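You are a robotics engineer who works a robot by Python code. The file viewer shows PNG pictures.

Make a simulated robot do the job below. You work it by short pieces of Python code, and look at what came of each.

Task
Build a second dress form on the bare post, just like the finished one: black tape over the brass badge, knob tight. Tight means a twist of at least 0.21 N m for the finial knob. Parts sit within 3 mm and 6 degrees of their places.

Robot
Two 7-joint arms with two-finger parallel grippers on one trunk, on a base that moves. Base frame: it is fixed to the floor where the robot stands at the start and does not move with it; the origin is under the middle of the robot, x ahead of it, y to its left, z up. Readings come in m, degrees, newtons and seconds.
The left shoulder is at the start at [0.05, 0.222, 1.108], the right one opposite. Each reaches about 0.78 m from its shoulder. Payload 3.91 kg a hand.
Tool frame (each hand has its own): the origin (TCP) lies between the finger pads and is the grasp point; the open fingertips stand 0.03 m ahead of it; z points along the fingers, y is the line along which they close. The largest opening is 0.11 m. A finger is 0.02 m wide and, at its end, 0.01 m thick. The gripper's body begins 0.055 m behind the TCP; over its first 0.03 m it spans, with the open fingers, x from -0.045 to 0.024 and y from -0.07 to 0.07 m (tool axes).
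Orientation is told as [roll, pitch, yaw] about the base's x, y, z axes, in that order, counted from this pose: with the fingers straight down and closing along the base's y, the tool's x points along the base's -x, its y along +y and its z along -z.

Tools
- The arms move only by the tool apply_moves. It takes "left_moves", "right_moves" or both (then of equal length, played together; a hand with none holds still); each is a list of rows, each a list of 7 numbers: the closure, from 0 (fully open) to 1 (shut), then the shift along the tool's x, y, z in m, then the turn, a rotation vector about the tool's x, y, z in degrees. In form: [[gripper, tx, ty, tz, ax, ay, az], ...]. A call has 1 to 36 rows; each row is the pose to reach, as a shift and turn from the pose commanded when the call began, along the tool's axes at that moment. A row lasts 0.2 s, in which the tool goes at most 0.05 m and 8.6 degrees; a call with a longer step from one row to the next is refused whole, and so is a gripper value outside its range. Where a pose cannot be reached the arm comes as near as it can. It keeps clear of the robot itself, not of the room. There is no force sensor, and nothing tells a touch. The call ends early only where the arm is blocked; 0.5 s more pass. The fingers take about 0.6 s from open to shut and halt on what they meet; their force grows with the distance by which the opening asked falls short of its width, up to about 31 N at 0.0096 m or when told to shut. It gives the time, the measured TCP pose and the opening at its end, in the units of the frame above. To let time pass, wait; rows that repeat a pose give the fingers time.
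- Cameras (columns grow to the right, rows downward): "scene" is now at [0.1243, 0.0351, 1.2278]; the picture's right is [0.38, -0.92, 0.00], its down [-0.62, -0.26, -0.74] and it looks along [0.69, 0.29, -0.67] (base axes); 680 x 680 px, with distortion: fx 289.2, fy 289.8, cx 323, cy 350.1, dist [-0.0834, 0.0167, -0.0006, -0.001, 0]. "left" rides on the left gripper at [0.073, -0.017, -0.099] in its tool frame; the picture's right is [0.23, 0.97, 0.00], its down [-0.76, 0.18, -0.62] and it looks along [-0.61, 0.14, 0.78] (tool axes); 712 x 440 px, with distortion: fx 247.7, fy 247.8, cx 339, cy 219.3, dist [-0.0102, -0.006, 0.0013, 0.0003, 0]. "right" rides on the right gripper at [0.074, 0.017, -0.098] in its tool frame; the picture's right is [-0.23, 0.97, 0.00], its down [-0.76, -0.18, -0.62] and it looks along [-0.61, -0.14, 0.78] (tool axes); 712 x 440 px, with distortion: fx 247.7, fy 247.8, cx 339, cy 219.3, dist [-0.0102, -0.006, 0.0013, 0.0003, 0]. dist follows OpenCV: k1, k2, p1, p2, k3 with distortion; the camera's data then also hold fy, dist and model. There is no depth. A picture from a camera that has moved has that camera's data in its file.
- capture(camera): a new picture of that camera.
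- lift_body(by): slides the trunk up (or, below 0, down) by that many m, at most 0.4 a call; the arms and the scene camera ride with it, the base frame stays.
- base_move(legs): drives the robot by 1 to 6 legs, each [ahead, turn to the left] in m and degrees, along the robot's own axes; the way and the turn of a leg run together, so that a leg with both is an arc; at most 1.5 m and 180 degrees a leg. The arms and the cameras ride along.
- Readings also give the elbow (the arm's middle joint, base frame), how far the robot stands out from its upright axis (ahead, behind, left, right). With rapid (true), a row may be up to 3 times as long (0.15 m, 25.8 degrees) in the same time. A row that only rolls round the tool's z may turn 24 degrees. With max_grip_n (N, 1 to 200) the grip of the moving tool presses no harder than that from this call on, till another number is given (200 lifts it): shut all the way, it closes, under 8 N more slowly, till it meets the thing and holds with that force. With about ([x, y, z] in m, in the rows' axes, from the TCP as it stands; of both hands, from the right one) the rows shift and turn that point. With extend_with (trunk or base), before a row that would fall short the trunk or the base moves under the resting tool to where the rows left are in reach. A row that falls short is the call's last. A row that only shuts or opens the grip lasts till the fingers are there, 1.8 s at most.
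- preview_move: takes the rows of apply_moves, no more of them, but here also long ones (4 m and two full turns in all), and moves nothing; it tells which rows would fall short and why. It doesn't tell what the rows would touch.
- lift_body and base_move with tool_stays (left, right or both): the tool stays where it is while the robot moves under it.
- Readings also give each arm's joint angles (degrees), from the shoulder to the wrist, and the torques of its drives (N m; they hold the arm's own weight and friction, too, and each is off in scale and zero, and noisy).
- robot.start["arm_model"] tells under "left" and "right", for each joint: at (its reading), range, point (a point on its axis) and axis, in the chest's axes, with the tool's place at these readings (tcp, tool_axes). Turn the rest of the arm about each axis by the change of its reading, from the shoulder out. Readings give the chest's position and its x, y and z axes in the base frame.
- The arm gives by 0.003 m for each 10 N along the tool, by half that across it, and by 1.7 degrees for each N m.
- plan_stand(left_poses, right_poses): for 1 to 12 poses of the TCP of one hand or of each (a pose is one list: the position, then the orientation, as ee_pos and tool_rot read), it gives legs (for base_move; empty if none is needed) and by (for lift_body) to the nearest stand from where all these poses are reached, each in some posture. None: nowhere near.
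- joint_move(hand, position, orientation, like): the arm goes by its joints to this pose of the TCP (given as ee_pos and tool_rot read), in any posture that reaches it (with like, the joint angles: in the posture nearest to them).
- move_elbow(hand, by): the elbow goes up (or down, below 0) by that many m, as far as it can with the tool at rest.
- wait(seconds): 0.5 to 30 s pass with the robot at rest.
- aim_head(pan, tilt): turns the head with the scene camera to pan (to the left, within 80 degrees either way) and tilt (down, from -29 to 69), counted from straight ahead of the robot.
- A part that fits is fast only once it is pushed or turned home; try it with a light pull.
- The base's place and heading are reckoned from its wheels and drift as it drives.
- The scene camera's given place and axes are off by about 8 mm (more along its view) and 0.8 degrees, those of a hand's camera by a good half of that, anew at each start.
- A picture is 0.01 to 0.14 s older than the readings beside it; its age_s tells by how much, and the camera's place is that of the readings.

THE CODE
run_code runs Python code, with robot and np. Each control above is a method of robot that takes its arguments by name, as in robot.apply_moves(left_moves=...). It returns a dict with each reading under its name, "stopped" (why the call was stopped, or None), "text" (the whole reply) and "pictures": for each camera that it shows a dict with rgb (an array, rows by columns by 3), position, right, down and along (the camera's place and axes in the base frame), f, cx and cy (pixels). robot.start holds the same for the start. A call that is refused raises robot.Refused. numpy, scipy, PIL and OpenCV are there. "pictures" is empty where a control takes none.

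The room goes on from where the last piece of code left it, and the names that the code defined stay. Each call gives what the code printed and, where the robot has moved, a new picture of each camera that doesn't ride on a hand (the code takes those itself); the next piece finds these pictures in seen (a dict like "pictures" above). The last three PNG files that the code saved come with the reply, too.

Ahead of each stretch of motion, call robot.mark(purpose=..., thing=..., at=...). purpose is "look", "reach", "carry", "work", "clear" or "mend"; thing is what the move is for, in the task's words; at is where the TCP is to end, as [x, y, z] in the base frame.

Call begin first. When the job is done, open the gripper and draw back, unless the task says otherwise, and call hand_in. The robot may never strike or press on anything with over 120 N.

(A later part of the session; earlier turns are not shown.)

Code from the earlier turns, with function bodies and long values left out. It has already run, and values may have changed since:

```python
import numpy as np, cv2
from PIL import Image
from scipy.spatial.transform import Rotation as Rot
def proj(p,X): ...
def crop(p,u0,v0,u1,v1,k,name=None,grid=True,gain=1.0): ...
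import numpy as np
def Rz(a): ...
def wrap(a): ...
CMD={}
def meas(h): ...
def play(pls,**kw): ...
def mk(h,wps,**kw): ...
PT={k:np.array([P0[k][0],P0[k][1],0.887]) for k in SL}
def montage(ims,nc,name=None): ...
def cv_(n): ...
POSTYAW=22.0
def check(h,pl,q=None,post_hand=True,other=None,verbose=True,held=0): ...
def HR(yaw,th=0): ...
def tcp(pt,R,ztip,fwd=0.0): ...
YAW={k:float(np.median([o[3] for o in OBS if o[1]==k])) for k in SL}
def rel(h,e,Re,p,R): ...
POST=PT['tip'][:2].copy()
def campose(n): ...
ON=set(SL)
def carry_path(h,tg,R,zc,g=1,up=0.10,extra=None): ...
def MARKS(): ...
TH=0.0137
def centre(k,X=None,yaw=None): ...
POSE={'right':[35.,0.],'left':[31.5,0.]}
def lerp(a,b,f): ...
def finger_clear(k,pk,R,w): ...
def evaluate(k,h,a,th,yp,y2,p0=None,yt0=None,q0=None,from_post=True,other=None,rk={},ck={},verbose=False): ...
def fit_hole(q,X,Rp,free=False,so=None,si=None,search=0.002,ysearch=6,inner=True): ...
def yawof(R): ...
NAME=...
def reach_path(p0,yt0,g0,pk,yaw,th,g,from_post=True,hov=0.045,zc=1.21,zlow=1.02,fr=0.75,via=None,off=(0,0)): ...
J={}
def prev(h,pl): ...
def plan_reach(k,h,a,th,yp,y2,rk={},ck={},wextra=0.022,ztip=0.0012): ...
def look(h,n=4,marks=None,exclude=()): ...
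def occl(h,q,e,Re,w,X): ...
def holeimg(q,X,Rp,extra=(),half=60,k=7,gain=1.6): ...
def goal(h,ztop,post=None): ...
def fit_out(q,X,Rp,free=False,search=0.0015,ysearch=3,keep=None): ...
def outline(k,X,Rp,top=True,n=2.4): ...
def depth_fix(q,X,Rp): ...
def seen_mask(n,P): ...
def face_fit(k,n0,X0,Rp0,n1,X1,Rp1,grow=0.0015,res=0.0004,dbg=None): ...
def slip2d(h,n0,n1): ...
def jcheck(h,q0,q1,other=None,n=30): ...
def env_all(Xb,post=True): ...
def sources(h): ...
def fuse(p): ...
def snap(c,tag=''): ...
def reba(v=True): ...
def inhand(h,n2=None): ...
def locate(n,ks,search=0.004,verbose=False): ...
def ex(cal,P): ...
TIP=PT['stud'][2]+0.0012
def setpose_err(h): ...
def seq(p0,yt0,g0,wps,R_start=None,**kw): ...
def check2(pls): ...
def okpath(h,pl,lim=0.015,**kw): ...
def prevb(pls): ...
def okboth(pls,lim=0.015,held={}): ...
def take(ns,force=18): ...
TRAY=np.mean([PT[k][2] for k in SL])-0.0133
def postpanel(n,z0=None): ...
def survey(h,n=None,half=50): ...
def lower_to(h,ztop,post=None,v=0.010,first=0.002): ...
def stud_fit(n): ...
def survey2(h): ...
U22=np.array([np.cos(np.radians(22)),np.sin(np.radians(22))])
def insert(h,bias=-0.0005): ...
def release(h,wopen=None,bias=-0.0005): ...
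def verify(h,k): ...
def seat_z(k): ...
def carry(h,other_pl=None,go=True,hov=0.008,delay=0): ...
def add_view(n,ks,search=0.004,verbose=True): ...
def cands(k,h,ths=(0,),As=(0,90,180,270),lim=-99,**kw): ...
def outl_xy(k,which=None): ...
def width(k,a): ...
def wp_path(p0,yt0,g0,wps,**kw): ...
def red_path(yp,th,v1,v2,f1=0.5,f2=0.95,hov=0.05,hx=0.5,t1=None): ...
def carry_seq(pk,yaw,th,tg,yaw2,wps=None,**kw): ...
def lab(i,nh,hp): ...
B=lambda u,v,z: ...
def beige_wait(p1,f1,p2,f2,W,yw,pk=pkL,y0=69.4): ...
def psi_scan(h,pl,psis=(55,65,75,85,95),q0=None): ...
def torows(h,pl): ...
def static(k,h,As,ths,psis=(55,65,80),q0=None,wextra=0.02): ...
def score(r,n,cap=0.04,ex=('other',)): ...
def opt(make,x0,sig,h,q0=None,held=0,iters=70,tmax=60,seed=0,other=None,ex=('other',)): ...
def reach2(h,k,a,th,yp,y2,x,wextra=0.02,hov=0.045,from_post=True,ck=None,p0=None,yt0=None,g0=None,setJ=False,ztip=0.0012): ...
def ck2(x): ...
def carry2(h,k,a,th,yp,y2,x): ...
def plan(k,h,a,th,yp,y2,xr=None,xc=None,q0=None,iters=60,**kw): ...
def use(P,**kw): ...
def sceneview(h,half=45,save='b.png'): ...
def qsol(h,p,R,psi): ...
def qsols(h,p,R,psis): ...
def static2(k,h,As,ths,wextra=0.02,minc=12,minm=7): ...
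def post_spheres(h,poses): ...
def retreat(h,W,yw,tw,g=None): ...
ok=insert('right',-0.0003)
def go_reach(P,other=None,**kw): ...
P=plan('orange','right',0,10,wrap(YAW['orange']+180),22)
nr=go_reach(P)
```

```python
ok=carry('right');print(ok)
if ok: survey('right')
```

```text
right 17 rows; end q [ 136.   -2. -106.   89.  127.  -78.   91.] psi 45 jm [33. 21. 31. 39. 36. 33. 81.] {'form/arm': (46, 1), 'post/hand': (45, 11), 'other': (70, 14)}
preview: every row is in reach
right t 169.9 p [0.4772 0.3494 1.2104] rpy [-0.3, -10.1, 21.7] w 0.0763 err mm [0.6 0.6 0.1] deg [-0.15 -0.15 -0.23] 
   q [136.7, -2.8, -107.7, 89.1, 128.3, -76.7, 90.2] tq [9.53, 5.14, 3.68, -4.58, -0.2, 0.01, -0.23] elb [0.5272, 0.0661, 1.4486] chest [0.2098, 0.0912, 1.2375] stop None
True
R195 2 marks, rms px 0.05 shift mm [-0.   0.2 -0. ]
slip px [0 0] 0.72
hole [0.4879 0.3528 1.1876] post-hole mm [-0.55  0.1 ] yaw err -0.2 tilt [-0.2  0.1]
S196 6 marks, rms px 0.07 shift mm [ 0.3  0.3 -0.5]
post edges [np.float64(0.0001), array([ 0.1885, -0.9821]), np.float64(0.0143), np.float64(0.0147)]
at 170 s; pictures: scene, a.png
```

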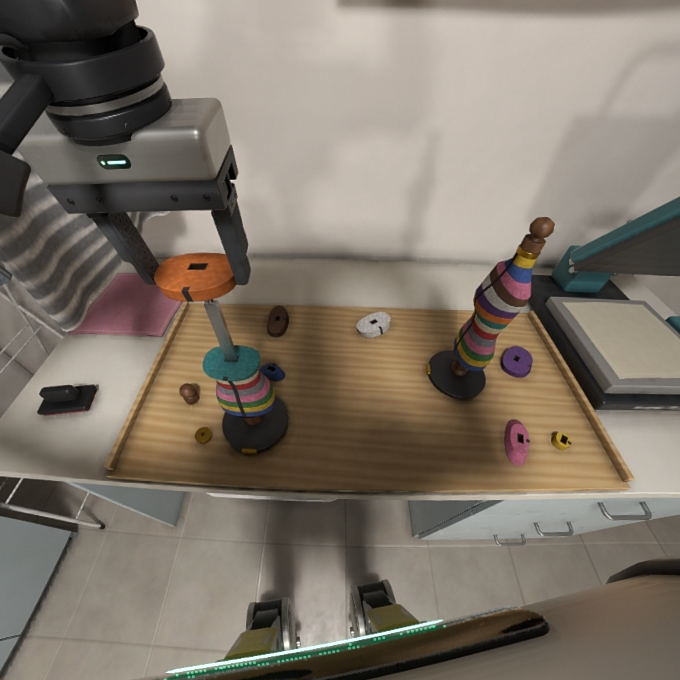

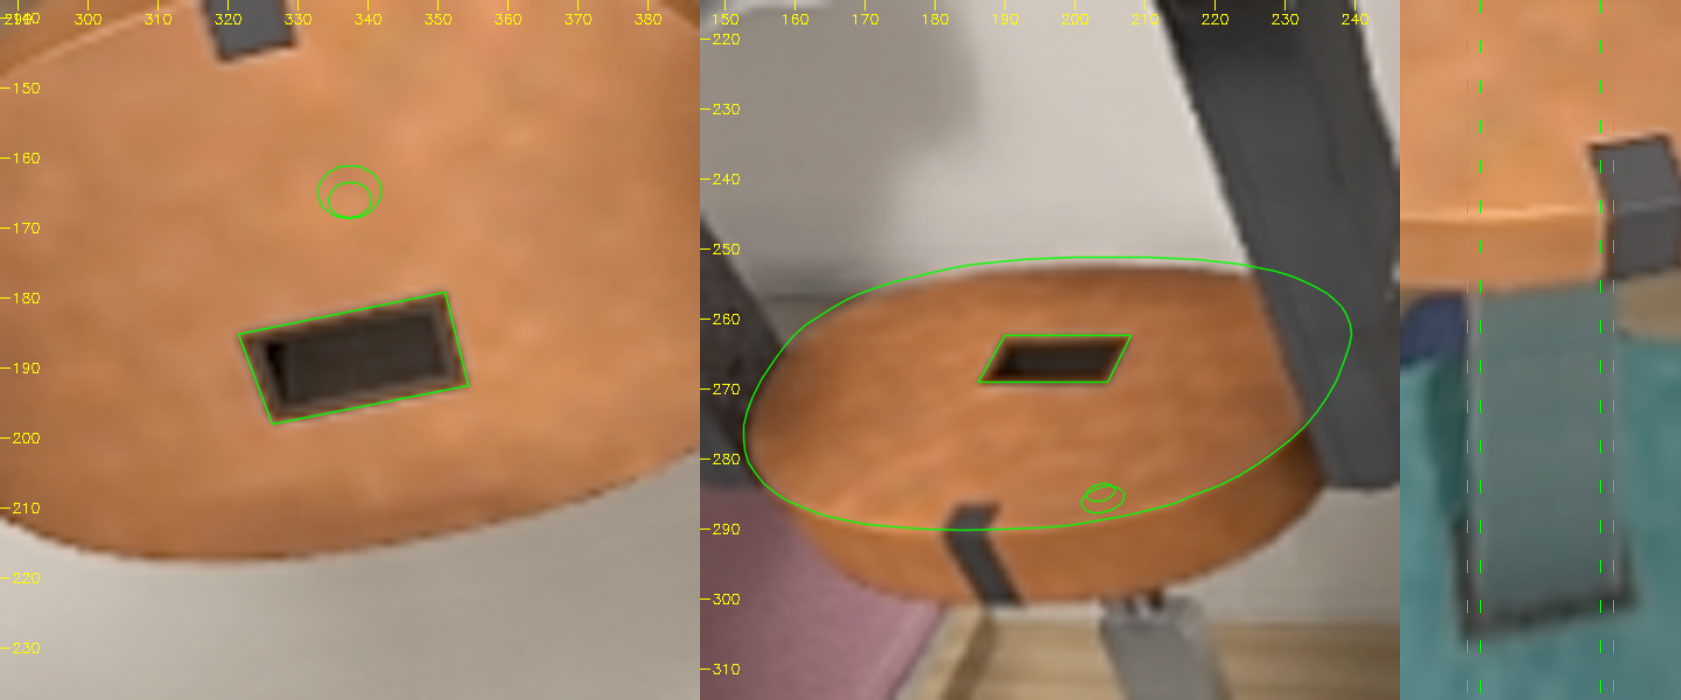

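```python
lower_to('right',1.161,POST-0.0007*U22);n=survey2('right');sceneview('right')
```

```text
correction mm [ -1.1  -0.2 -26.6] deg [0.1 0.2 0.2]
right t 171.4 p [0.4767 0.3466 1.182 ] rpy [0.1, -10.2, 22.2] w 0.0763 err mm [ 1.2 -1.9 -1.8] deg [ 0.15 -0.26  0.16] 
   q [135.6, -3.0, -109.9, 92.7, 126.6, -72.0, 92.0] tq [9.21, 4.05, 4.31, -3.96, 0.3, 0.16, -0.16] elb [0.5328, 0.0721, 1.4447] chest [0.2101, 0.0912, 1.2373] stop None
R197 1 marks, rms px 0.01 shift mm [ 0.  -0.2  0.1]
slip px [0 0] 0.88 hole [0.4872 0.3509 1.16  ] stud-model mm [-1.9 -0.7] 0.53 stud-hole (along,across) [-1.21  1.74] yaw err 0.3 tilt [-0.1 -0.3]
S198 6 marks, rms px 0.08 shift mm [ 0.3  0.4 -0.5]
at 171 s; pictures: scene, a.png, b.png
```

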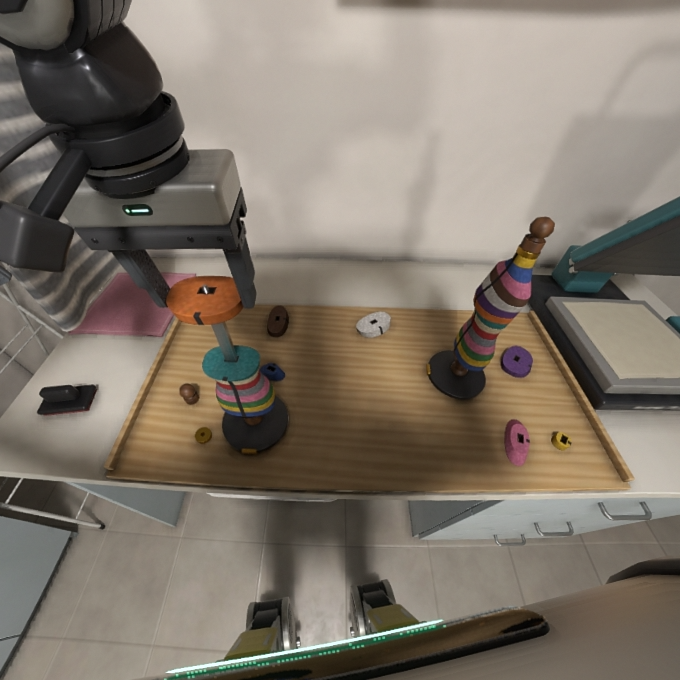

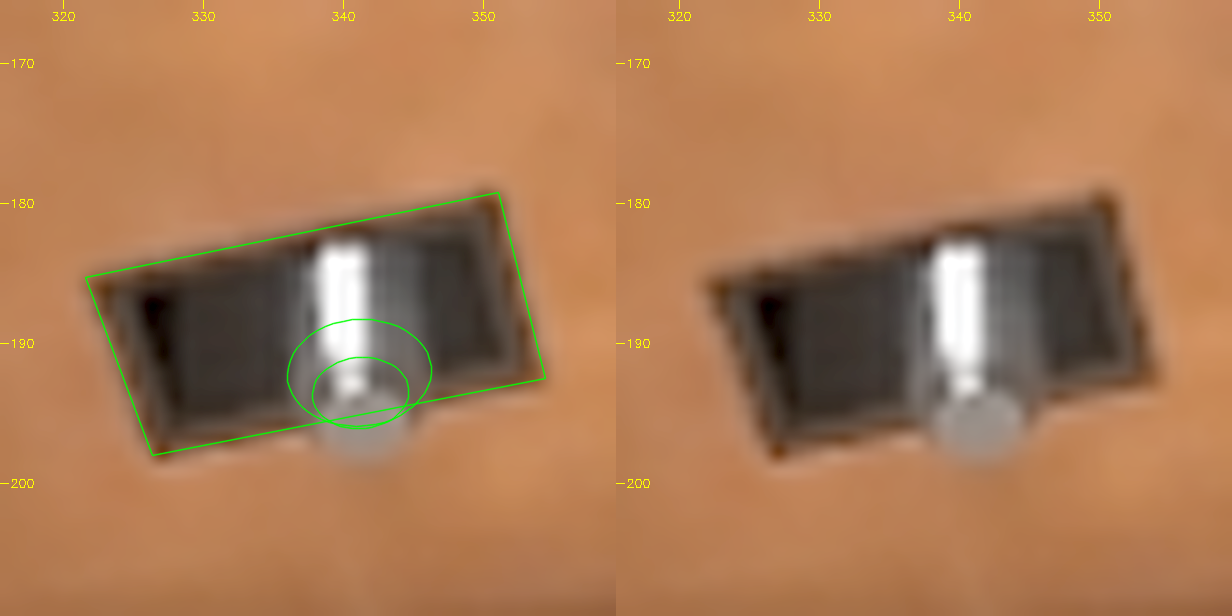

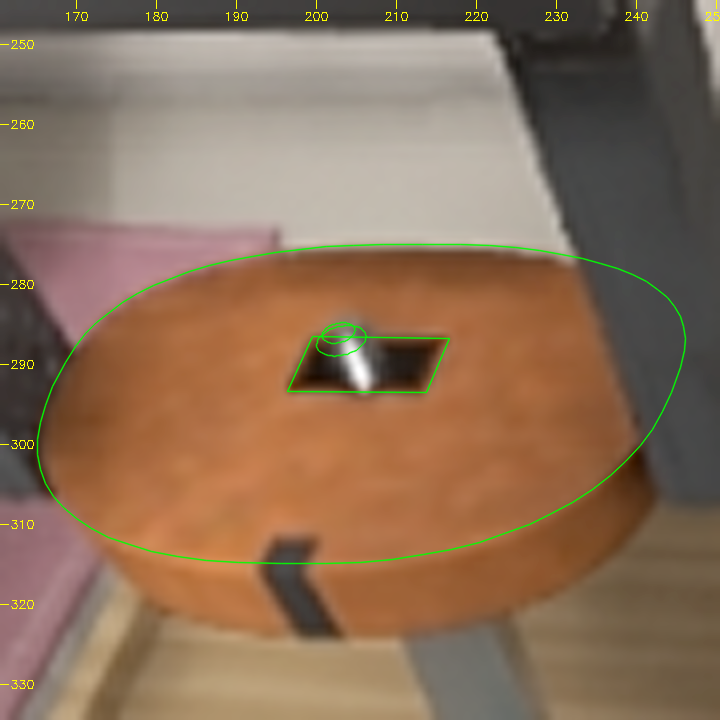

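```python
def nudge_stud(h,du,dv):
    L=J[h]['last'];q=cv_(L['n']);X=np.r_[L['ps'],TIP];p=proj(q,X)[0];Jm=np.array([(proj(q,X+d)[0]-p)/1e-3 for d in(np.array([1e-3,0,0]),np.array([0,1e-3,0]))]).T
    L['ps']=L['ps']+np.linalg.solve(Jm,[du,dv]);mid=L['X']-L['Rp'][:,2]*TH*0.5
    print('stud-model',((L['ps']-POST)*1e3).round(1),'stud-hole',(Rz(-POSTYAW)[:2,:2]@(L['ps']-mid[:2])*1e3).round(2))
nudge_stud('right',0.25,2.2)
ok=insert('right',-0.0005);print(ok)
if ok: release('right')
```

```text
stud-model [-0.2 -0.3] stud-hole [0.53 1.51]
correction mm [-0.5  1.6  0. ]
right t 172.8 p [0.475  0.3481 1.1632] rpy [-0.4, -9.9, 21.7] w 0.0763 err mm [ 0.  -2.1  0.4] deg [-0.12 -0.25 -0.11] 
   q [133.8, -4.2, -111.2, 93.4, 125.2, -70.3, 93.7] tq [9.15, 4.05, 4.3, -3.11, 0.43, 0.04, -0.18] elb [0.5335, 0.078, 1.438] chest [0.21, 0.0913, 1.2373] stop None
R199 1 marks, rms px 0.02 shift mm [ 0.   0.4 -0.1]
on post: top z 1.1402 slip px [0 0] corr 0.94
True
right t 174.0 p [0.4769 0.3481 1.1275] rpy [-0.4, -9.9, 21.7] w 0.0763 err mm [ 2.4 -1.9  1.3] deg [-0.12 -0.25 -0.11] 
   q [131.6, -5.9, -114.5, 95.5, 122.8, -65.3, 95.8] tq [9.37, 3.92, 4.24, -3.15, 0.31, 0.04, -0.17] elb [0.5372, 0.086, 1.4273] chest [0.2099, 0.0913, 1.2375] stop None
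right t 174.7 p [0.4752 0.3486 1.1266] rpy [-0.4, -9.9, 21.8] w 0.0985 err mm [ 0.7 -1.4  0.4] deg [-0.12 -0.25 -0.01] 
   q [131.6, -5.9, -114.5, 95.7, 122.7, -65.2, 96.1] tq [10.35, 5.31, 3.75, -3.88, -0.19, 0.0, -0.14] elb [0.5353, 0.0884, 1.4261] chest [0.2097, 0.0912, 1.2375] stop None
R200 1 marks, rms px 0.01 shift mm [-0.3 -0.1 -0.1]
S201 6 marks, rms px 0.08 shift mm [ 0.4  0.3 -0.6]
seat: off mm [ 1.2  0.6 -0.9] tilt/yaw [-0. -1. -0.] corr 0.73 top z 1.0629
at 175 s; pictures: scene, b.png, a.png
```

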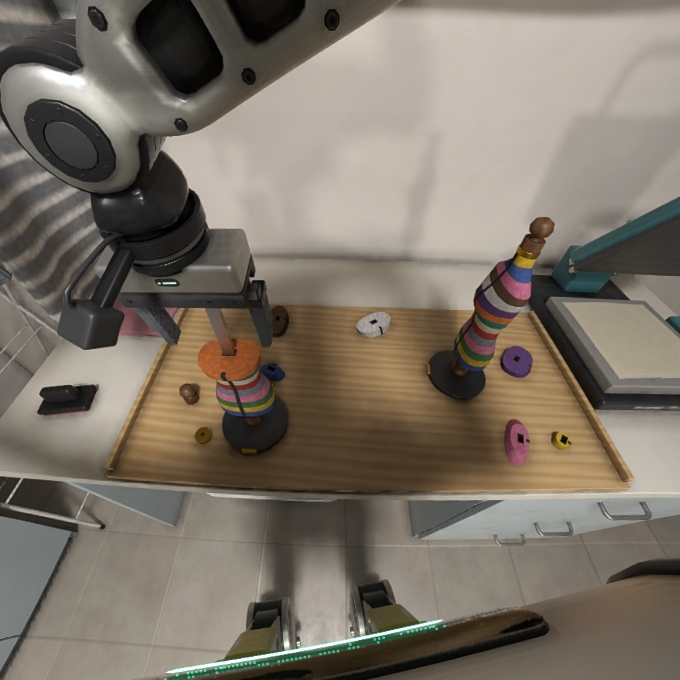

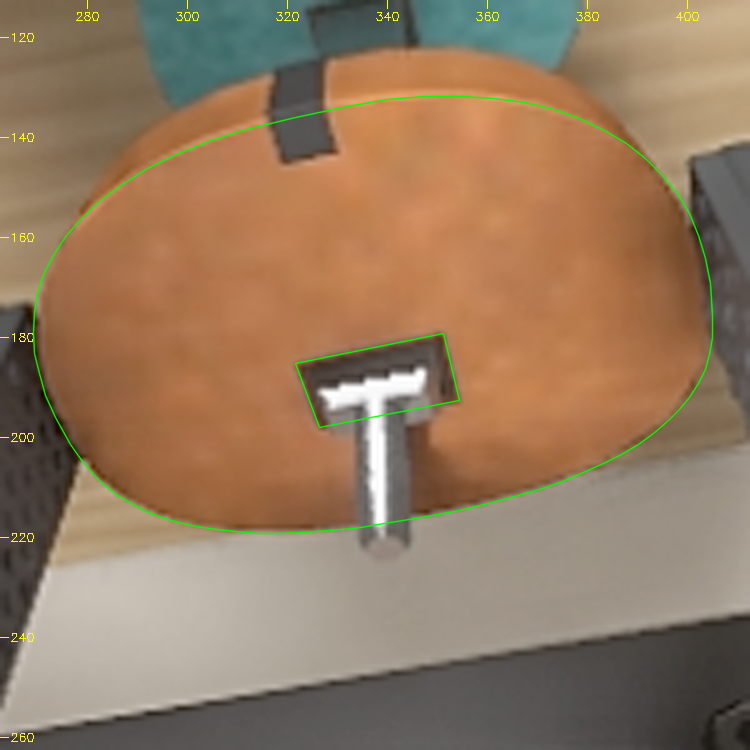

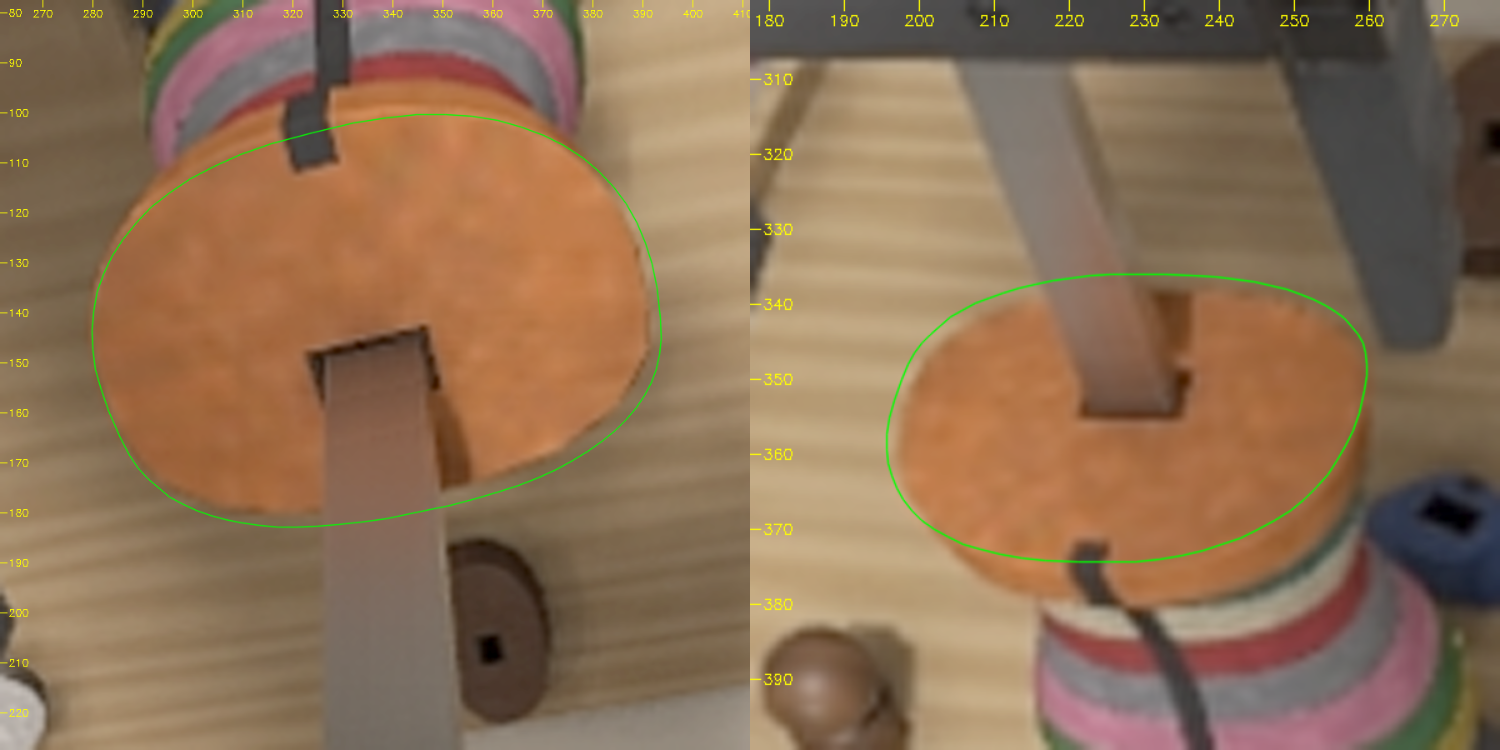

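```python
def take(ns,force=18,maxtip=0.0035):
    pls={}
    for h,n in ns.items():
        j=J[h];k=j['k'];q=cv_(n);X,Rp,er,_=fit_hole(q,PT[k],Rz(YAW[k]),search=0.003);yaw=yawof(Rp);dy=wrap(yaw-YAW[k]);print(k,((X-PT[k])*1e3).round(1),'dyaw',round(dy,1),'fit',er)
        if er>0.45 or abs(dy)>5: Image.fromarray(holeimg(q,X,Rp)).save('a.png');print('BAD FIT');return False
        j['yp']+=dy;R=HR(j['yp'],j['th']);pk=tcp(centre(k,X,yaw),R,TRAY+j['ztip']);e,Re=campose(n);pc,Rc=rel(h,e,Re,pk,R)
        pc[2]+=0.7*(meas(h)[0][2]-CMD[h][0][2])   # most of the momentary sag does not carry over
        j.update(pk=pk,n0=n,X0=X,Rp0=Rp)
        pls[h]=mk(h,[(pc,Rc,j['g'])],vmax=0.02);r=check(h,pls[h]);POSE[h]=[j['yp'],j['th']]
        if r is None or min(v[0] for v in r[1].values())<j.get('minc',0.01): print('TOO CLOSE');return False
    play(pls)
    for h in ns:
        j=J[h];k=j['k']
        for it in range(2):
            n1=look(h,6);e1,Re1=campose(n1);X1,Rp1,er,_=fit_hole(cv_(n1),j['X0'],j['Rp0'],search=0.002,ysearch=3);low=min((e1+Re1@[s*0.0096,0,0.03])[2] for s in(-1,1))
            print(k,'before grip: centre in tool',(Re1.T@(centre(k,X1,yawof(Rp1))-e1)*1e3).round(1),'tip over tray',round((low-TRAY)*1e3,1),'fit',er);j.update(n1=n1,X1=X1,Rp1=Rp1)
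            if it or low-TRAY<=maxtip: break
            play({h:[(CMD[h][0]-[0,0,low-TRAY-j['ztip']],CMD[h][1],j['g'])]})
    play({h:[(CMD[h][0],CMD[h][1],1)] for h in ns},max_grip_n=force);ok=True;ims=[]
    for h in ns: ON.discard(J[h]['k'])
    for h in ns: ok&=bool(inhand(h));ims.append(np.array(Image.open('c.png')))
    montage(ims,len(ims),'c.png');return ok
xr=[0.74,0.02,1.27,0.835,-0.10,1.12,.6,1];xc=[0.835,-0.10,1.12,0.74,0.05,1.27,.05,.5]
P1=plan('purple','right',0,5,wrap(YAW['purple']+180),22,xr,xc,iters=80)
P2=plan('purple','right',90,5,YAW['purple']+270,112,xr,xc,iters=80)
```

```text
score 33.0 rows 29 x [0.819, 0.004, 1.295, 0.824, -0.092, 1.096, 0.476, 1.363] {'form/hand': (31, 27), 'stack/hand': (48, 0), 'post/hand': (41, 4)} jm [29. 17. 23. 42. 36. 15. 77.] q [  93.   72. -122.   83.   98.  -56.  -30.]
score 39.2 rows 30 x [0.875, -0.075, 1.116, 0.78, 0.095, 1.287, -0.427, 1.229] {'form/hand': (32, 0), 'post/hand': (41, 20), 'stack/hand': (29, 29), 'form/held': (46, 0)} jm [34. 20. 26. 51. 34. 14. 79.] q [ 125.   -3. -112.   93.  122.  -69.   93.]
score 29.2 rows 27 x [0.74, 0.013, 1.257, 0.835, -0.087, 1.051, 0.574, 0.853] {'form/hand': (38, 11), 'press/hand': (40, 19), 'stack/hand': (48, 0), 'post/hand': (35, 3)} jm [32. 17. 24. 35. 36. 12. 48.] q [  92.   66. -123.   76.  104.  -63. -124.]
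score 36.6 rows 29 x [0.854, -0.071, 1.148, 0.749, 0.054, 1.278, 0.101, 0.598] {'form/hand': (40, 10), 'press/hand': (56, 5), 'post/hand': (58, 19), 'stack/hand': (28, 28), 'form/held': (46, 0)} jm [28. 23. 25. 47. 26. 13. 48.] q [ 127.   -0. -115.   94.  128.  -63.   -3.]
at 175 s; pictures: none, as the robot has not moved
```

```python
nr=go_reach(P2)
if nr: print(take({'right':nr}))
```

```text
arm clearance by elbow angle {55: (91, 19, 'press'), 65: (89, 19, 'press'), 75: (87, 19, 'press'), 85: (86, 19, 'press'), 95: (86, 19, 'press')} tracked psi [42, 47, 62, 79, 90, 88, 80, 70]
right 24 rows; end q [  99.   70. -122.   80.  102.  -70. -123.] psi 69 jm [32. 17. 24. 35. 36. 12. 49.] {'form/hand': (38, 11), 'press/hand': (40, 19), 'stack/hand': (48, 0), 'other': (68, 1), 'post/hand': (35, 3)}
preview: every row is in reach
right t 179.9 p [ 0.8183 -0.0838  0.9477] rpy [-0.1, -4.9, 160.3] w 0.0816 err mm [ 0.9 -0.2 -0.1] deg [ 0.06 -0.13  0.1 ] 
   q [94.4, 70.1, -116.1, 79.3, 100.4, -71.3, -122.6] tq [10.09, 0.67, 5.34, -0.84, 0.04, -0.07, -0.13] elb [0.6127, -0.243, 1.2385] chest [0.2108, 0.0924, 1.239] stop None
R202 1 marks, rms px 0.01 shift mm [0.4 0.8 0. ]
purple [ 0.  -0.1  0. ] dyaw -1.3 fit 0.13
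right 4 rows; end q [  90.   68. -119.   76.  102.  -64. -123.] psi 66 jm [75. 77. 28. 65. 62. 45. 49.] {'form/hand': (41, 2), 'press/hand': (59, 3)}
right t 181.2 p [ 0.8171 -0.0855  0.9039] rpy [0.1, -5.2, 158.9] w 0.0816 err mm [ 1.4 -0.9  0.7] deg [0.08 0.14 0.1 ] 
   q [90.5, 67.4, -120.0, 76.0, 102.9, -64.2, -123.2] tq [9.59, 0.59, 4.98, -1.64, 0.08, 0.02, -0.17] elb [0.6203, -0.2298, 1.2296] chest [0.2095, 0.0916, 1.2369] stop None
R203 1 marks, rms px 0.01 shift mm [0.3 0.7 0. ]
purple before grip: centre in tool [-0.6 -1.3 20.5] tip over tray 2.9 fit 0.12
right t 182.5 p [ 0.8161 -0.0842  0.905 ] rpy [0.2, -4.9, 159.0] w 0.058 err mm [0.4 0.4 1.8] deg [-0.12 -0.11  0.21] 
   q [90.7, 67.5, -119.9, 76.3, 102.6, -64.6, -122.9] tq [8.36, 0.2, 3.87, -1.3, -0.04, 0.12, -0.15] elb [0.6203, -0.2298, 1.2296] chest [0.2093, 0.0917, 1.237] stop None
R204 no marks
hole fit 0.14 face fit [-0.22 -0.56 -0.82 -0.36  1.65  0.12] 0.82
in hand: hole [-0.0002 -0.0047  0.0212] moved [0.4 1.6 0.8] turned [-0.4  1.7  0.1] width 0.058 expected 0.062000000000000006
True
at 183 s; pictures: scene, a.png, c.png
```

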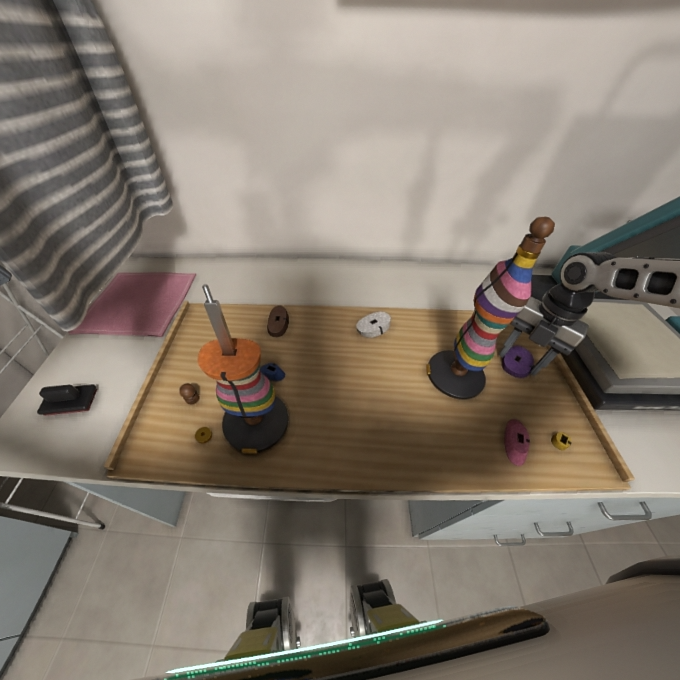

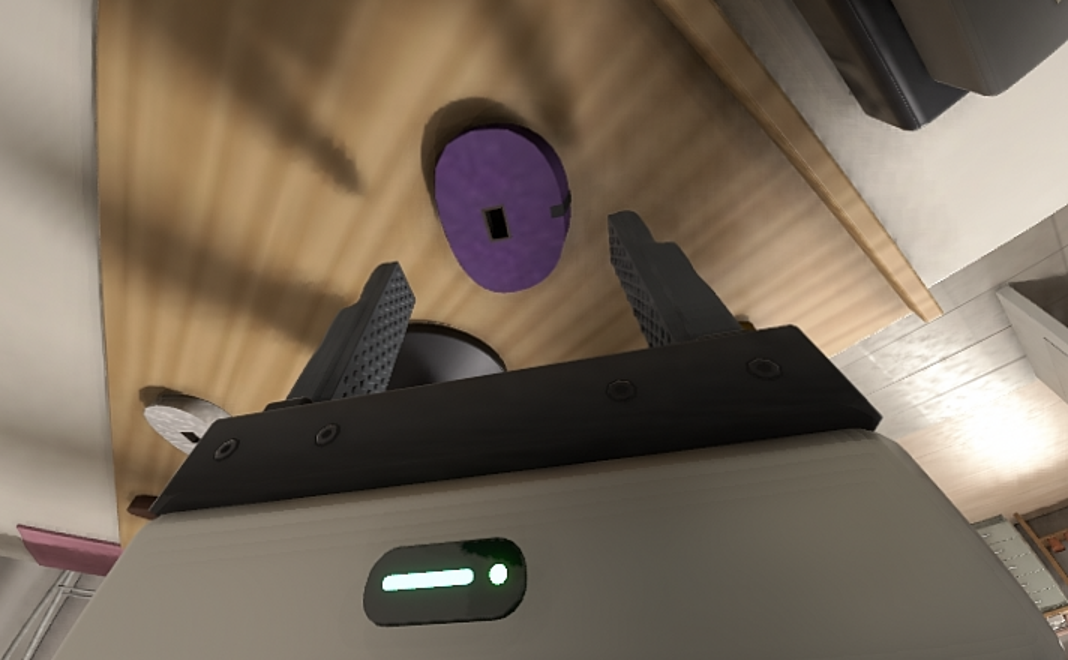

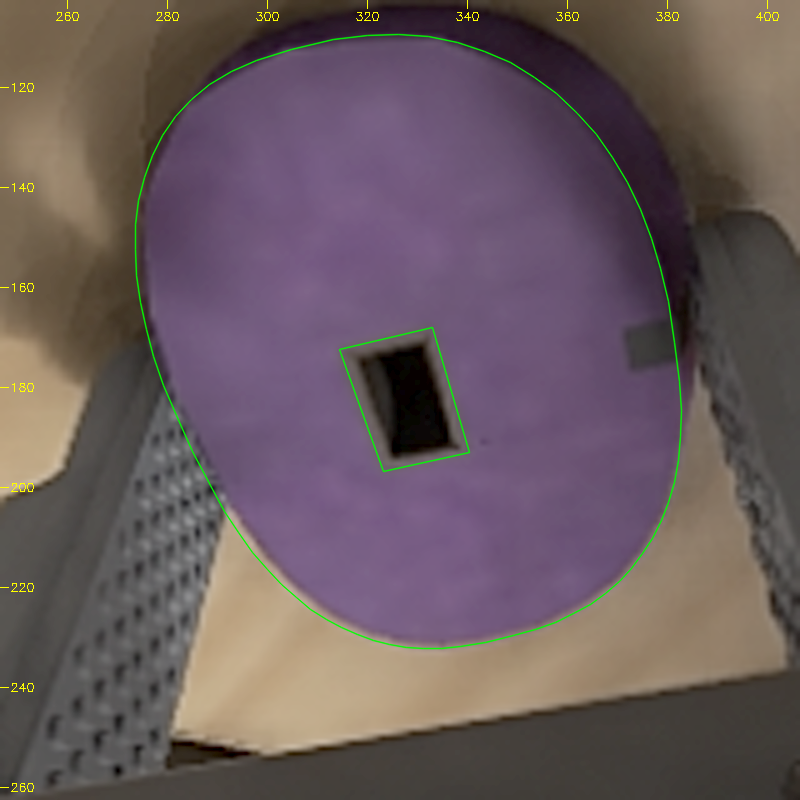

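```python
def level(h):
    j=J[h];e,Re=campose(j['n2']);X=e+Re@j['hole'];Rp=Re@j['Rp']
    X2,Rp2,er,_=fit_hole(cv_(j['n2']),np.r_[X[:2],j['X1'][2]],Rz(yawof(Rp)),search=0.001,ysearch=2);print('level fit',X,X2,round(yawof(Rp),1),round(yawof(Rp2),1),round(yawof(j['Rp1']),1),er)
    j['hole']=Re.T@(X2-e);j['Rp']=Re.T@Rp2
level('right')
ok=carry('right');print(ok)
if ok: survey('right')
```

```text
level fit [ 0.8155 -0.0802  0.8844] [ 0.8154 -0.0801  0.8842] -110.7 -110.8 -110.8 0.14
right 26 rows; end q [ 133.    1. -109.   87.  136.  -75.   -7.] psi 48 jm [28. 24. 25. 47. 26. 12. 50.] {'form/hand': (40, 10), 'press/hand': (55, 5), 'post/hand': (58, 19), 'form/held': (46, 0)}
preview: every row is in reach
right t 188.0 p [0.4835 0.3484 1.2094] rpy [0.2, -5.2, 111.9] w 0.0564 err mm [-0.4 -0.8  0.5] deg [0.18 0.06 0.13] 
   q [128.2, 2.9, -102.6, 87.2, 129.2, -78.6, -2.8] tq [10.74, 4.39, 4.5, -3.76, -0.06, 0.1, -0.14] elb [0.5691, 0.057, 1.42] chest [0.2096, 0.0916, 1.2365] stop None
True
R205 2 marks, rms px 0.03 shift mm [ 0.1 -0.4  0. ]
slip px [ 0 -3] 0.24
hole [0.4859 0.3517 1.1882] post-hole mm [1.44 1.2 ] yaw err 0.1 tilt [-0.  -0.1]
S206 5 marks, rms px 0.07 shift mm [ 0.5  0.3 -0.6]
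post edges [np.float64(0.001), array([0.9961, 0.0887]), np.float64(0.0088), np.float64(0.0108)]
at 188 s; pictures: scene, a.png
```

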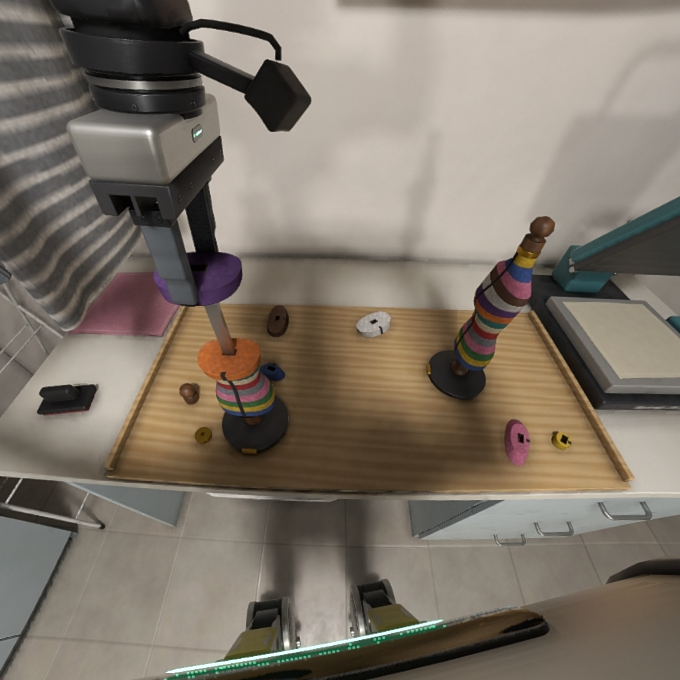

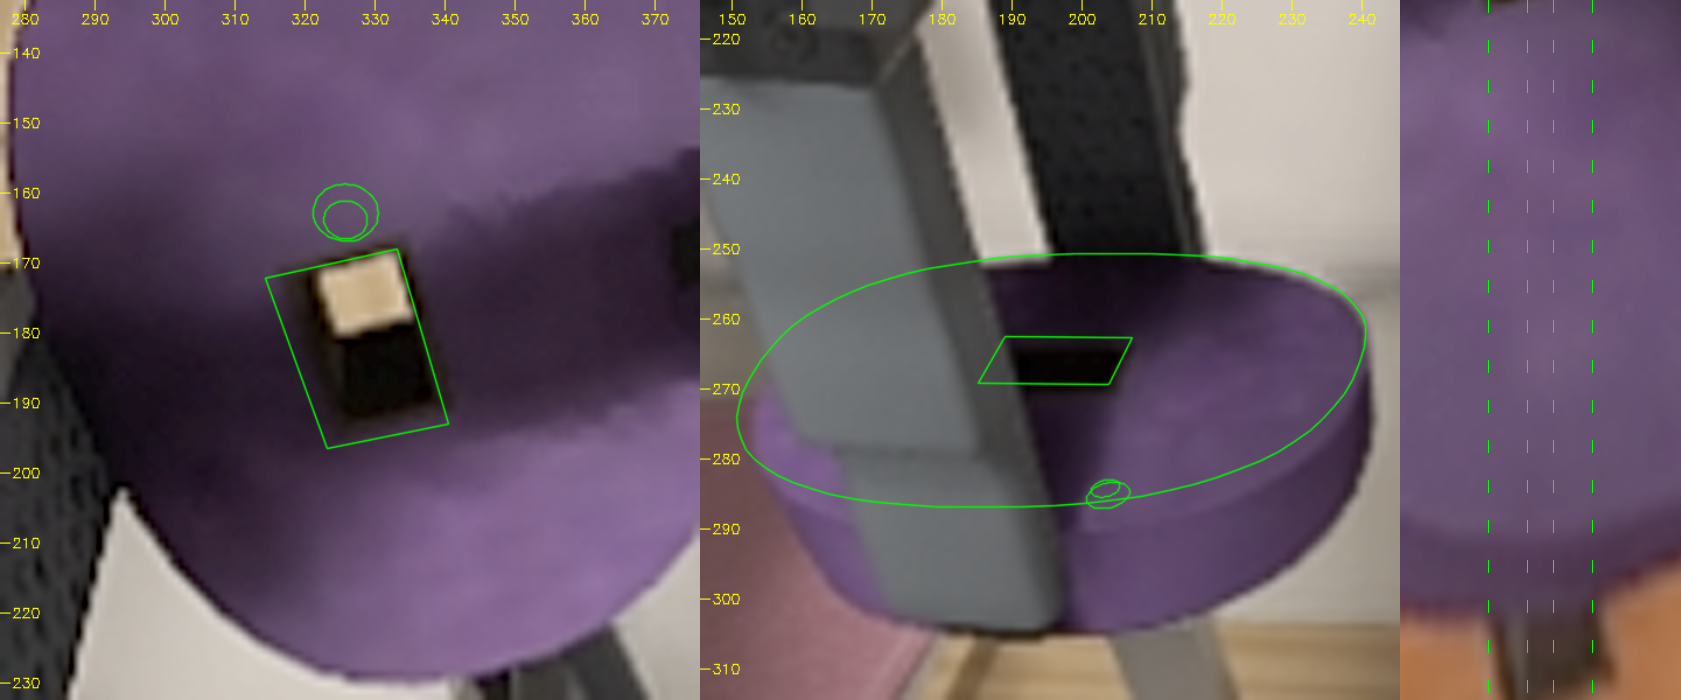

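```python
j=J['right'];L=j['last'];n=L['n']
X3,Rp3,z,cc=face_fit('purple',j['n1'],j['X1'],j['Rp1'],n,L['X'],L['Rp'],-0.002);print(X3,z.round(2),cc,np.degrees(Rp3[:2,2]))
q0=cv_(j['n2']);q=cv_(n)
montage([crop(q0,250,90,410,250,5,gain=1.3),crop(q,250,90,410,250,5,gain=1.8)],2,'a.png')
```

```text
[0.4851 0.3516 1.1865] [ 0.75 -0.26 -1.67 -0.05  3.33  0.1 ] 0.57 [-3.1093 -1.4472]
at 188 s; pictures: a.png
```

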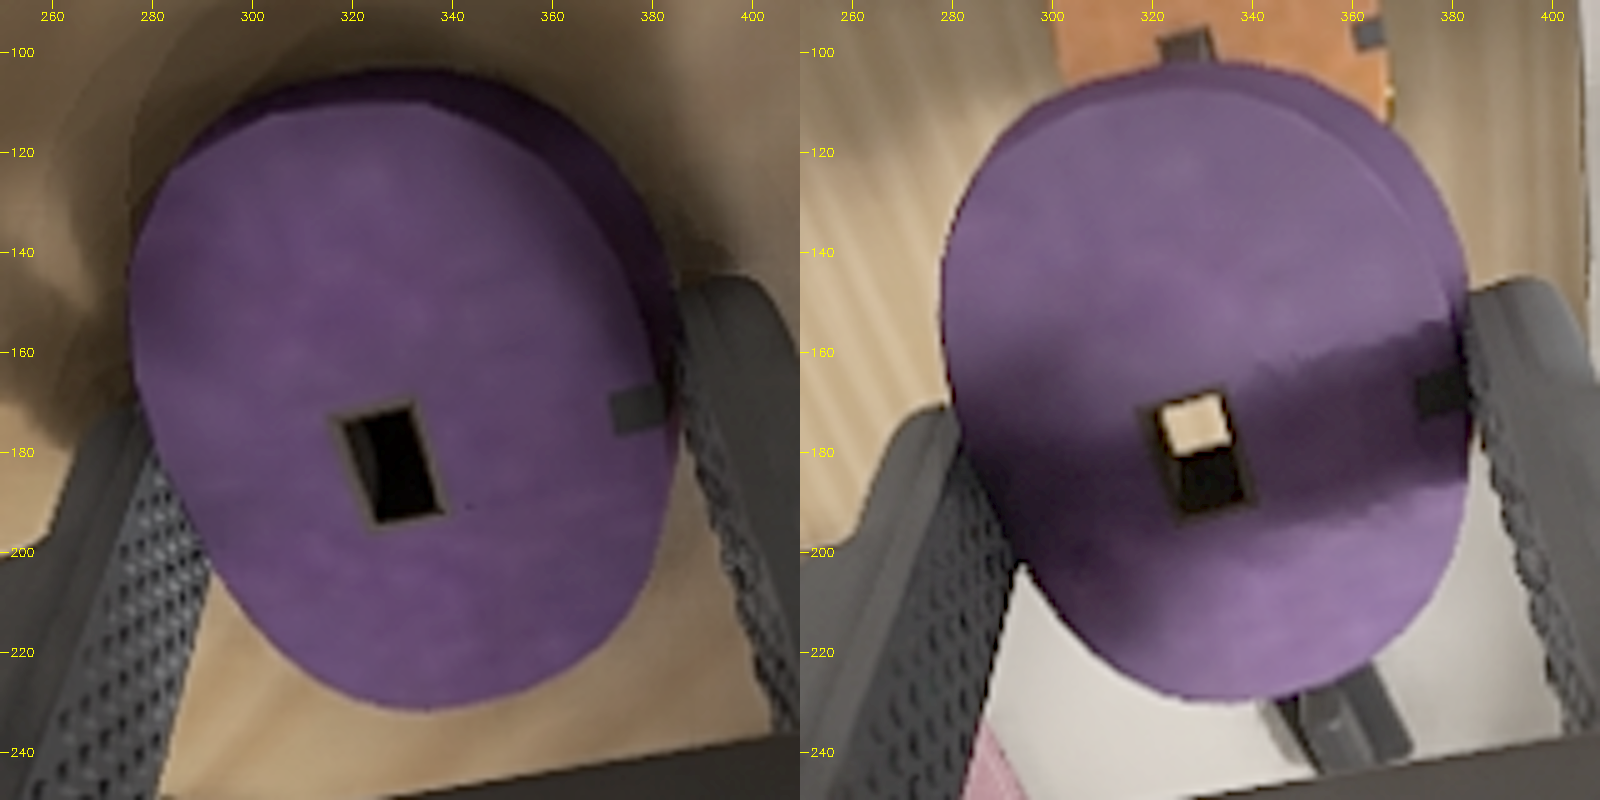

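```python
X4,Rp4,er,_=fit_hole(q,X3,Rp3,search=0.001,ysearch=0);print(X4,er,yawof(Rp4),yawof(Rp3))
e,Re=L['e'],L['Re'];j['hole']=Re.T@(X3-e);j['Rp']=Re.T@Rp3;j['n2']=n;L['X']=X3;L['Rp']=Rp3
qs=cv_(L['ns'])
montage([holeimg(q,X3,Rp3,[outline('purple',X3,Rp3)],half=80,k=5,gain=1.8),cv2.resize(holeimg(qs,X3,Rp3,[outline('purple',X3,Rp3),outline('purple',X3,Rp3,top=False)],half=50,k=8,gain=2.2),(800,800))],2,'a.png')
```

```text
[0.4849 0.3513 1.1865] 0.55 -156.74226300579832 -157.8288379887135
at 188 s; pictures: a.png
```

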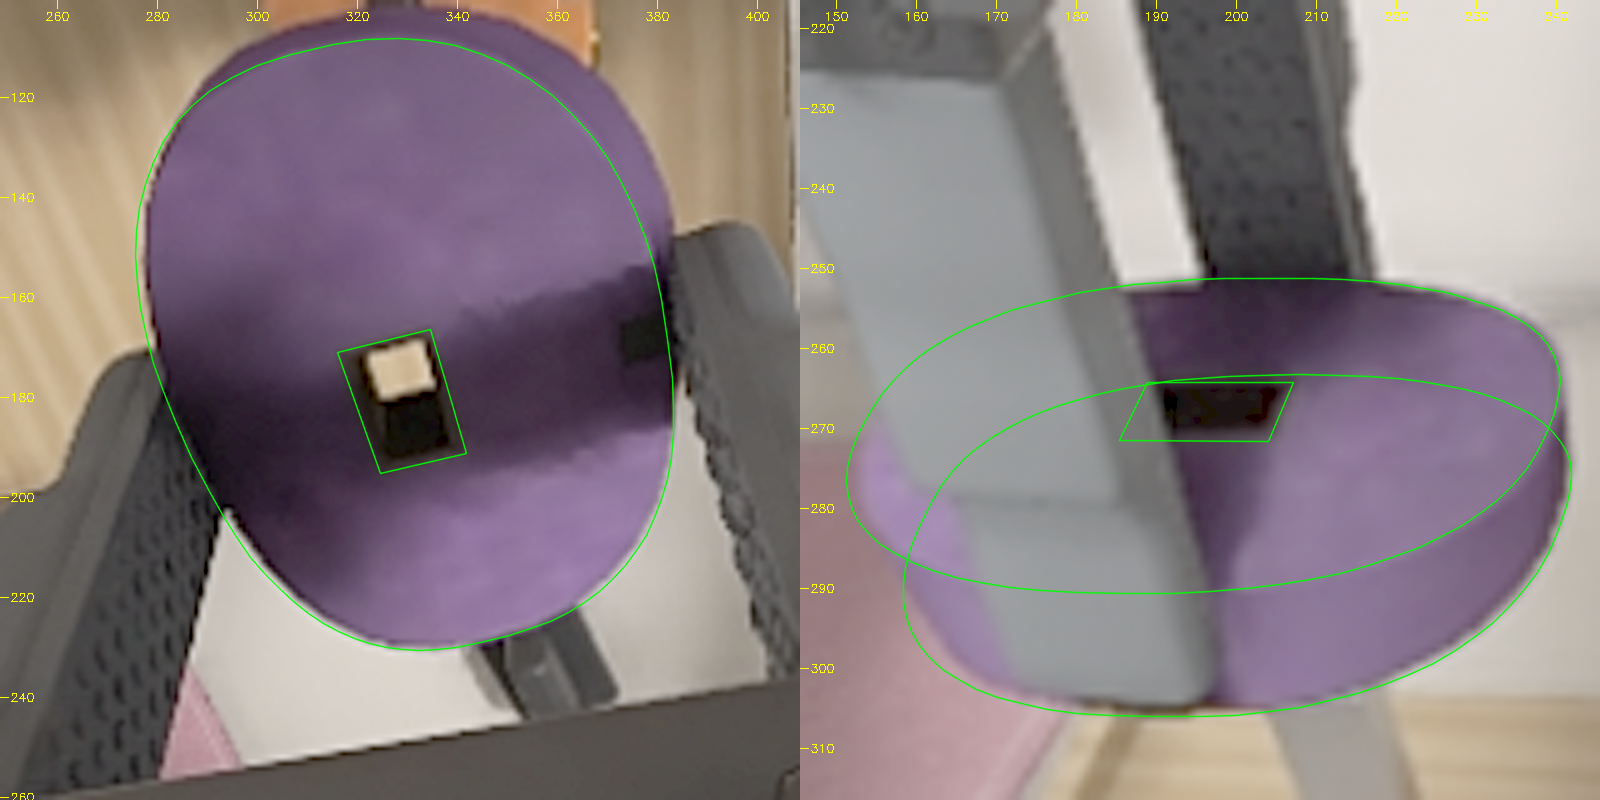

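```python
def align(h,ztop,post=None):
    L=J[h]['last'];tg,R=goal(h,ztop,post);pc,Rc=rel(h,L['e'],L['Re'],tg,R);print('correction mm',((pc-CMD[h][0])*1e3).round(1),'deg',Rot.from_matrix(Rc@CMD[h][1].T).as_rotvec(degrees=True).round(1))
    play({h:mk(h,[(pc,Rc,1)],vmax=0.006,wmax=3)})
align('right',1.1835,POST-0.0003*U22);survey('right')
```

```text
correction mm [ 3.2  1.7 -2.8] deg [-1.4  3.1 -0.2]
right t 188.9 p [0.4869 0.3509 1.2078] rpy [3.6, -5.0, 111.1] w 0.0564 err mm [-0.2 -0.   1.7] deg [ 0.2   0.02 -0.2 ] 
   q [125.9, 2.8, -102.4, 84.3, 130.8, -80.3, -4.4] tq [11.12, 3.71, 4.7, -3.86, 0.08, 0.03, -0.13] elb [0.5744, 0.0589, 1.4102] chest [0.2095, 0.0917, 1.2365] stop None
R207 2 marks, rms px 0.14 shift mm [0.3 0.7 0.2]
slip px [0 0] 0.91
hole [0.4885 0.3545 1.1837] post-hole mm [-1.11 -1.62] yaw err -0.3 tilt [-0.  -0.1]
S208 5 marks, rms px 0.07 shift mm [ 0.4  0.3 -0.6]
post edges [np.float64(0.001), array([0.9783, 0.2073]), np.float64(0.011), np.float64(0.0095)]
at 189 s; pictures: scene, a.png
```

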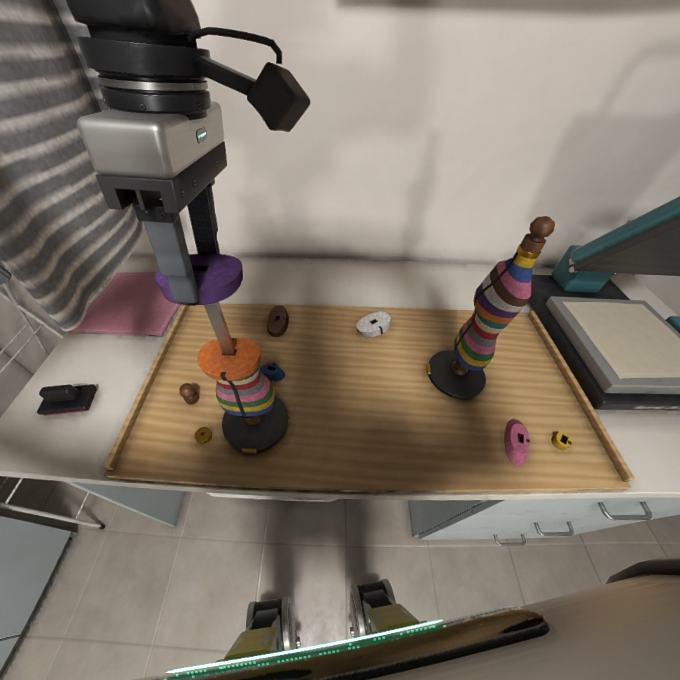

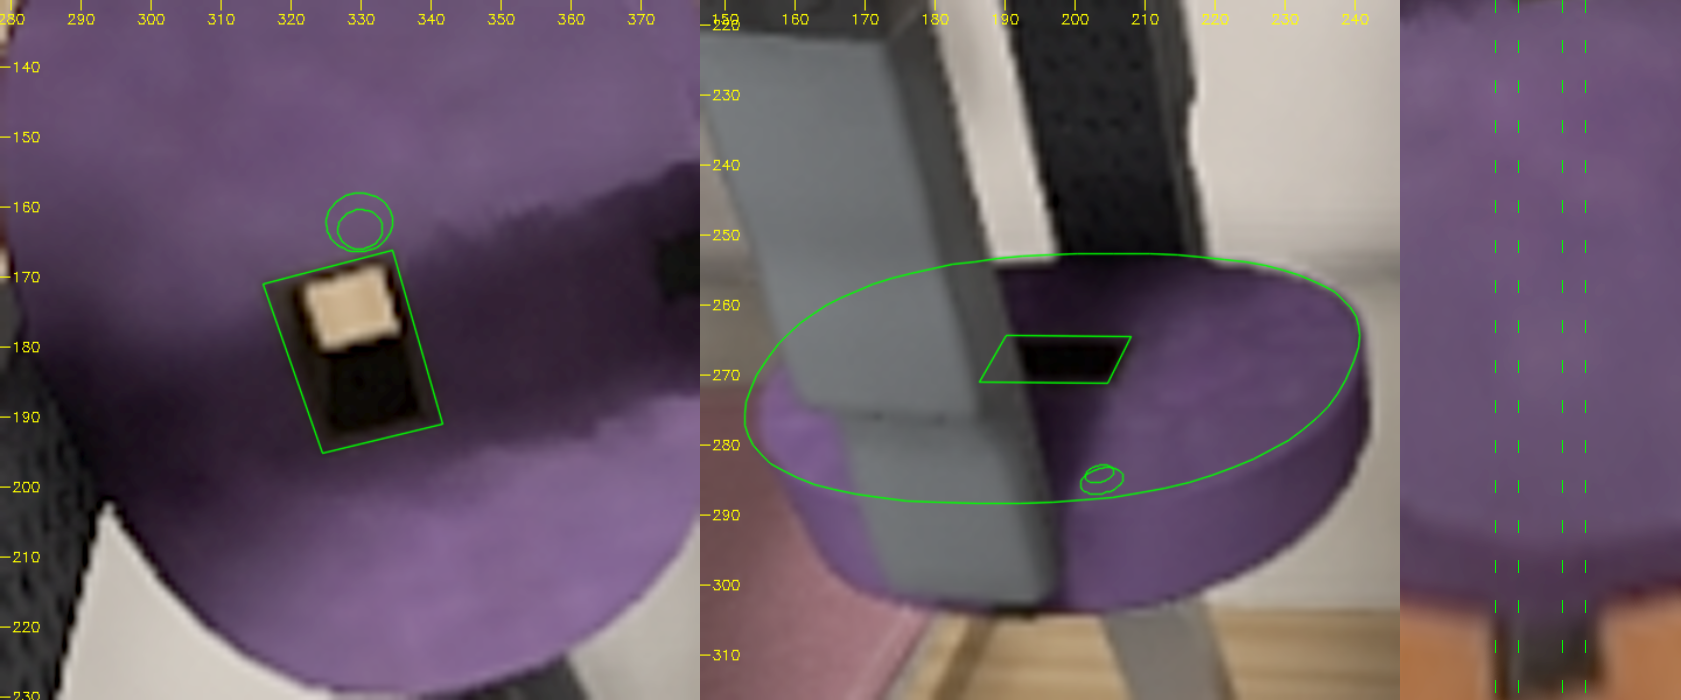

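```python
lower_to('right',1.1605,POST-0.0003*U22,v=0.009,first=0.001);n=survey2('right')
```

```text
correction mm [ -1.4  -1.7 -23.2] deg [-0.1  0.   0.3]
right t 190.4 p [0.4879 0.349  1.1836] rpy [3.5, -4.9, 111.7] w 0.0564 err mm [ 2.1 -0.2  0.8] deg [ 0.2  -0.11  0.08] 
   q [124.9, 3.0, -104.5, 87.3, 129.7, -76.7, -4.1] tq [11.07, 4.14, 4.74, -3.48, 0.02, 0.08, -0.19] elb [0.5772, 0.0596, 1.4062] chest [0.2096, 0.0916, 1.2367] stop None
R209 2 marks, rms px 0.03 shift mm [-0.8 -0.  -0.1]
slip px [0 0] 0.9 hole [0.487  0.3517 1.1598] stud-model mm [-0.6 -0.2] 1.27 stud-hole (along,across) [0.16 1.01] yaw err 0.3 tilt [-0. -0.]
at 190 s; pictures: scene, a.png
```

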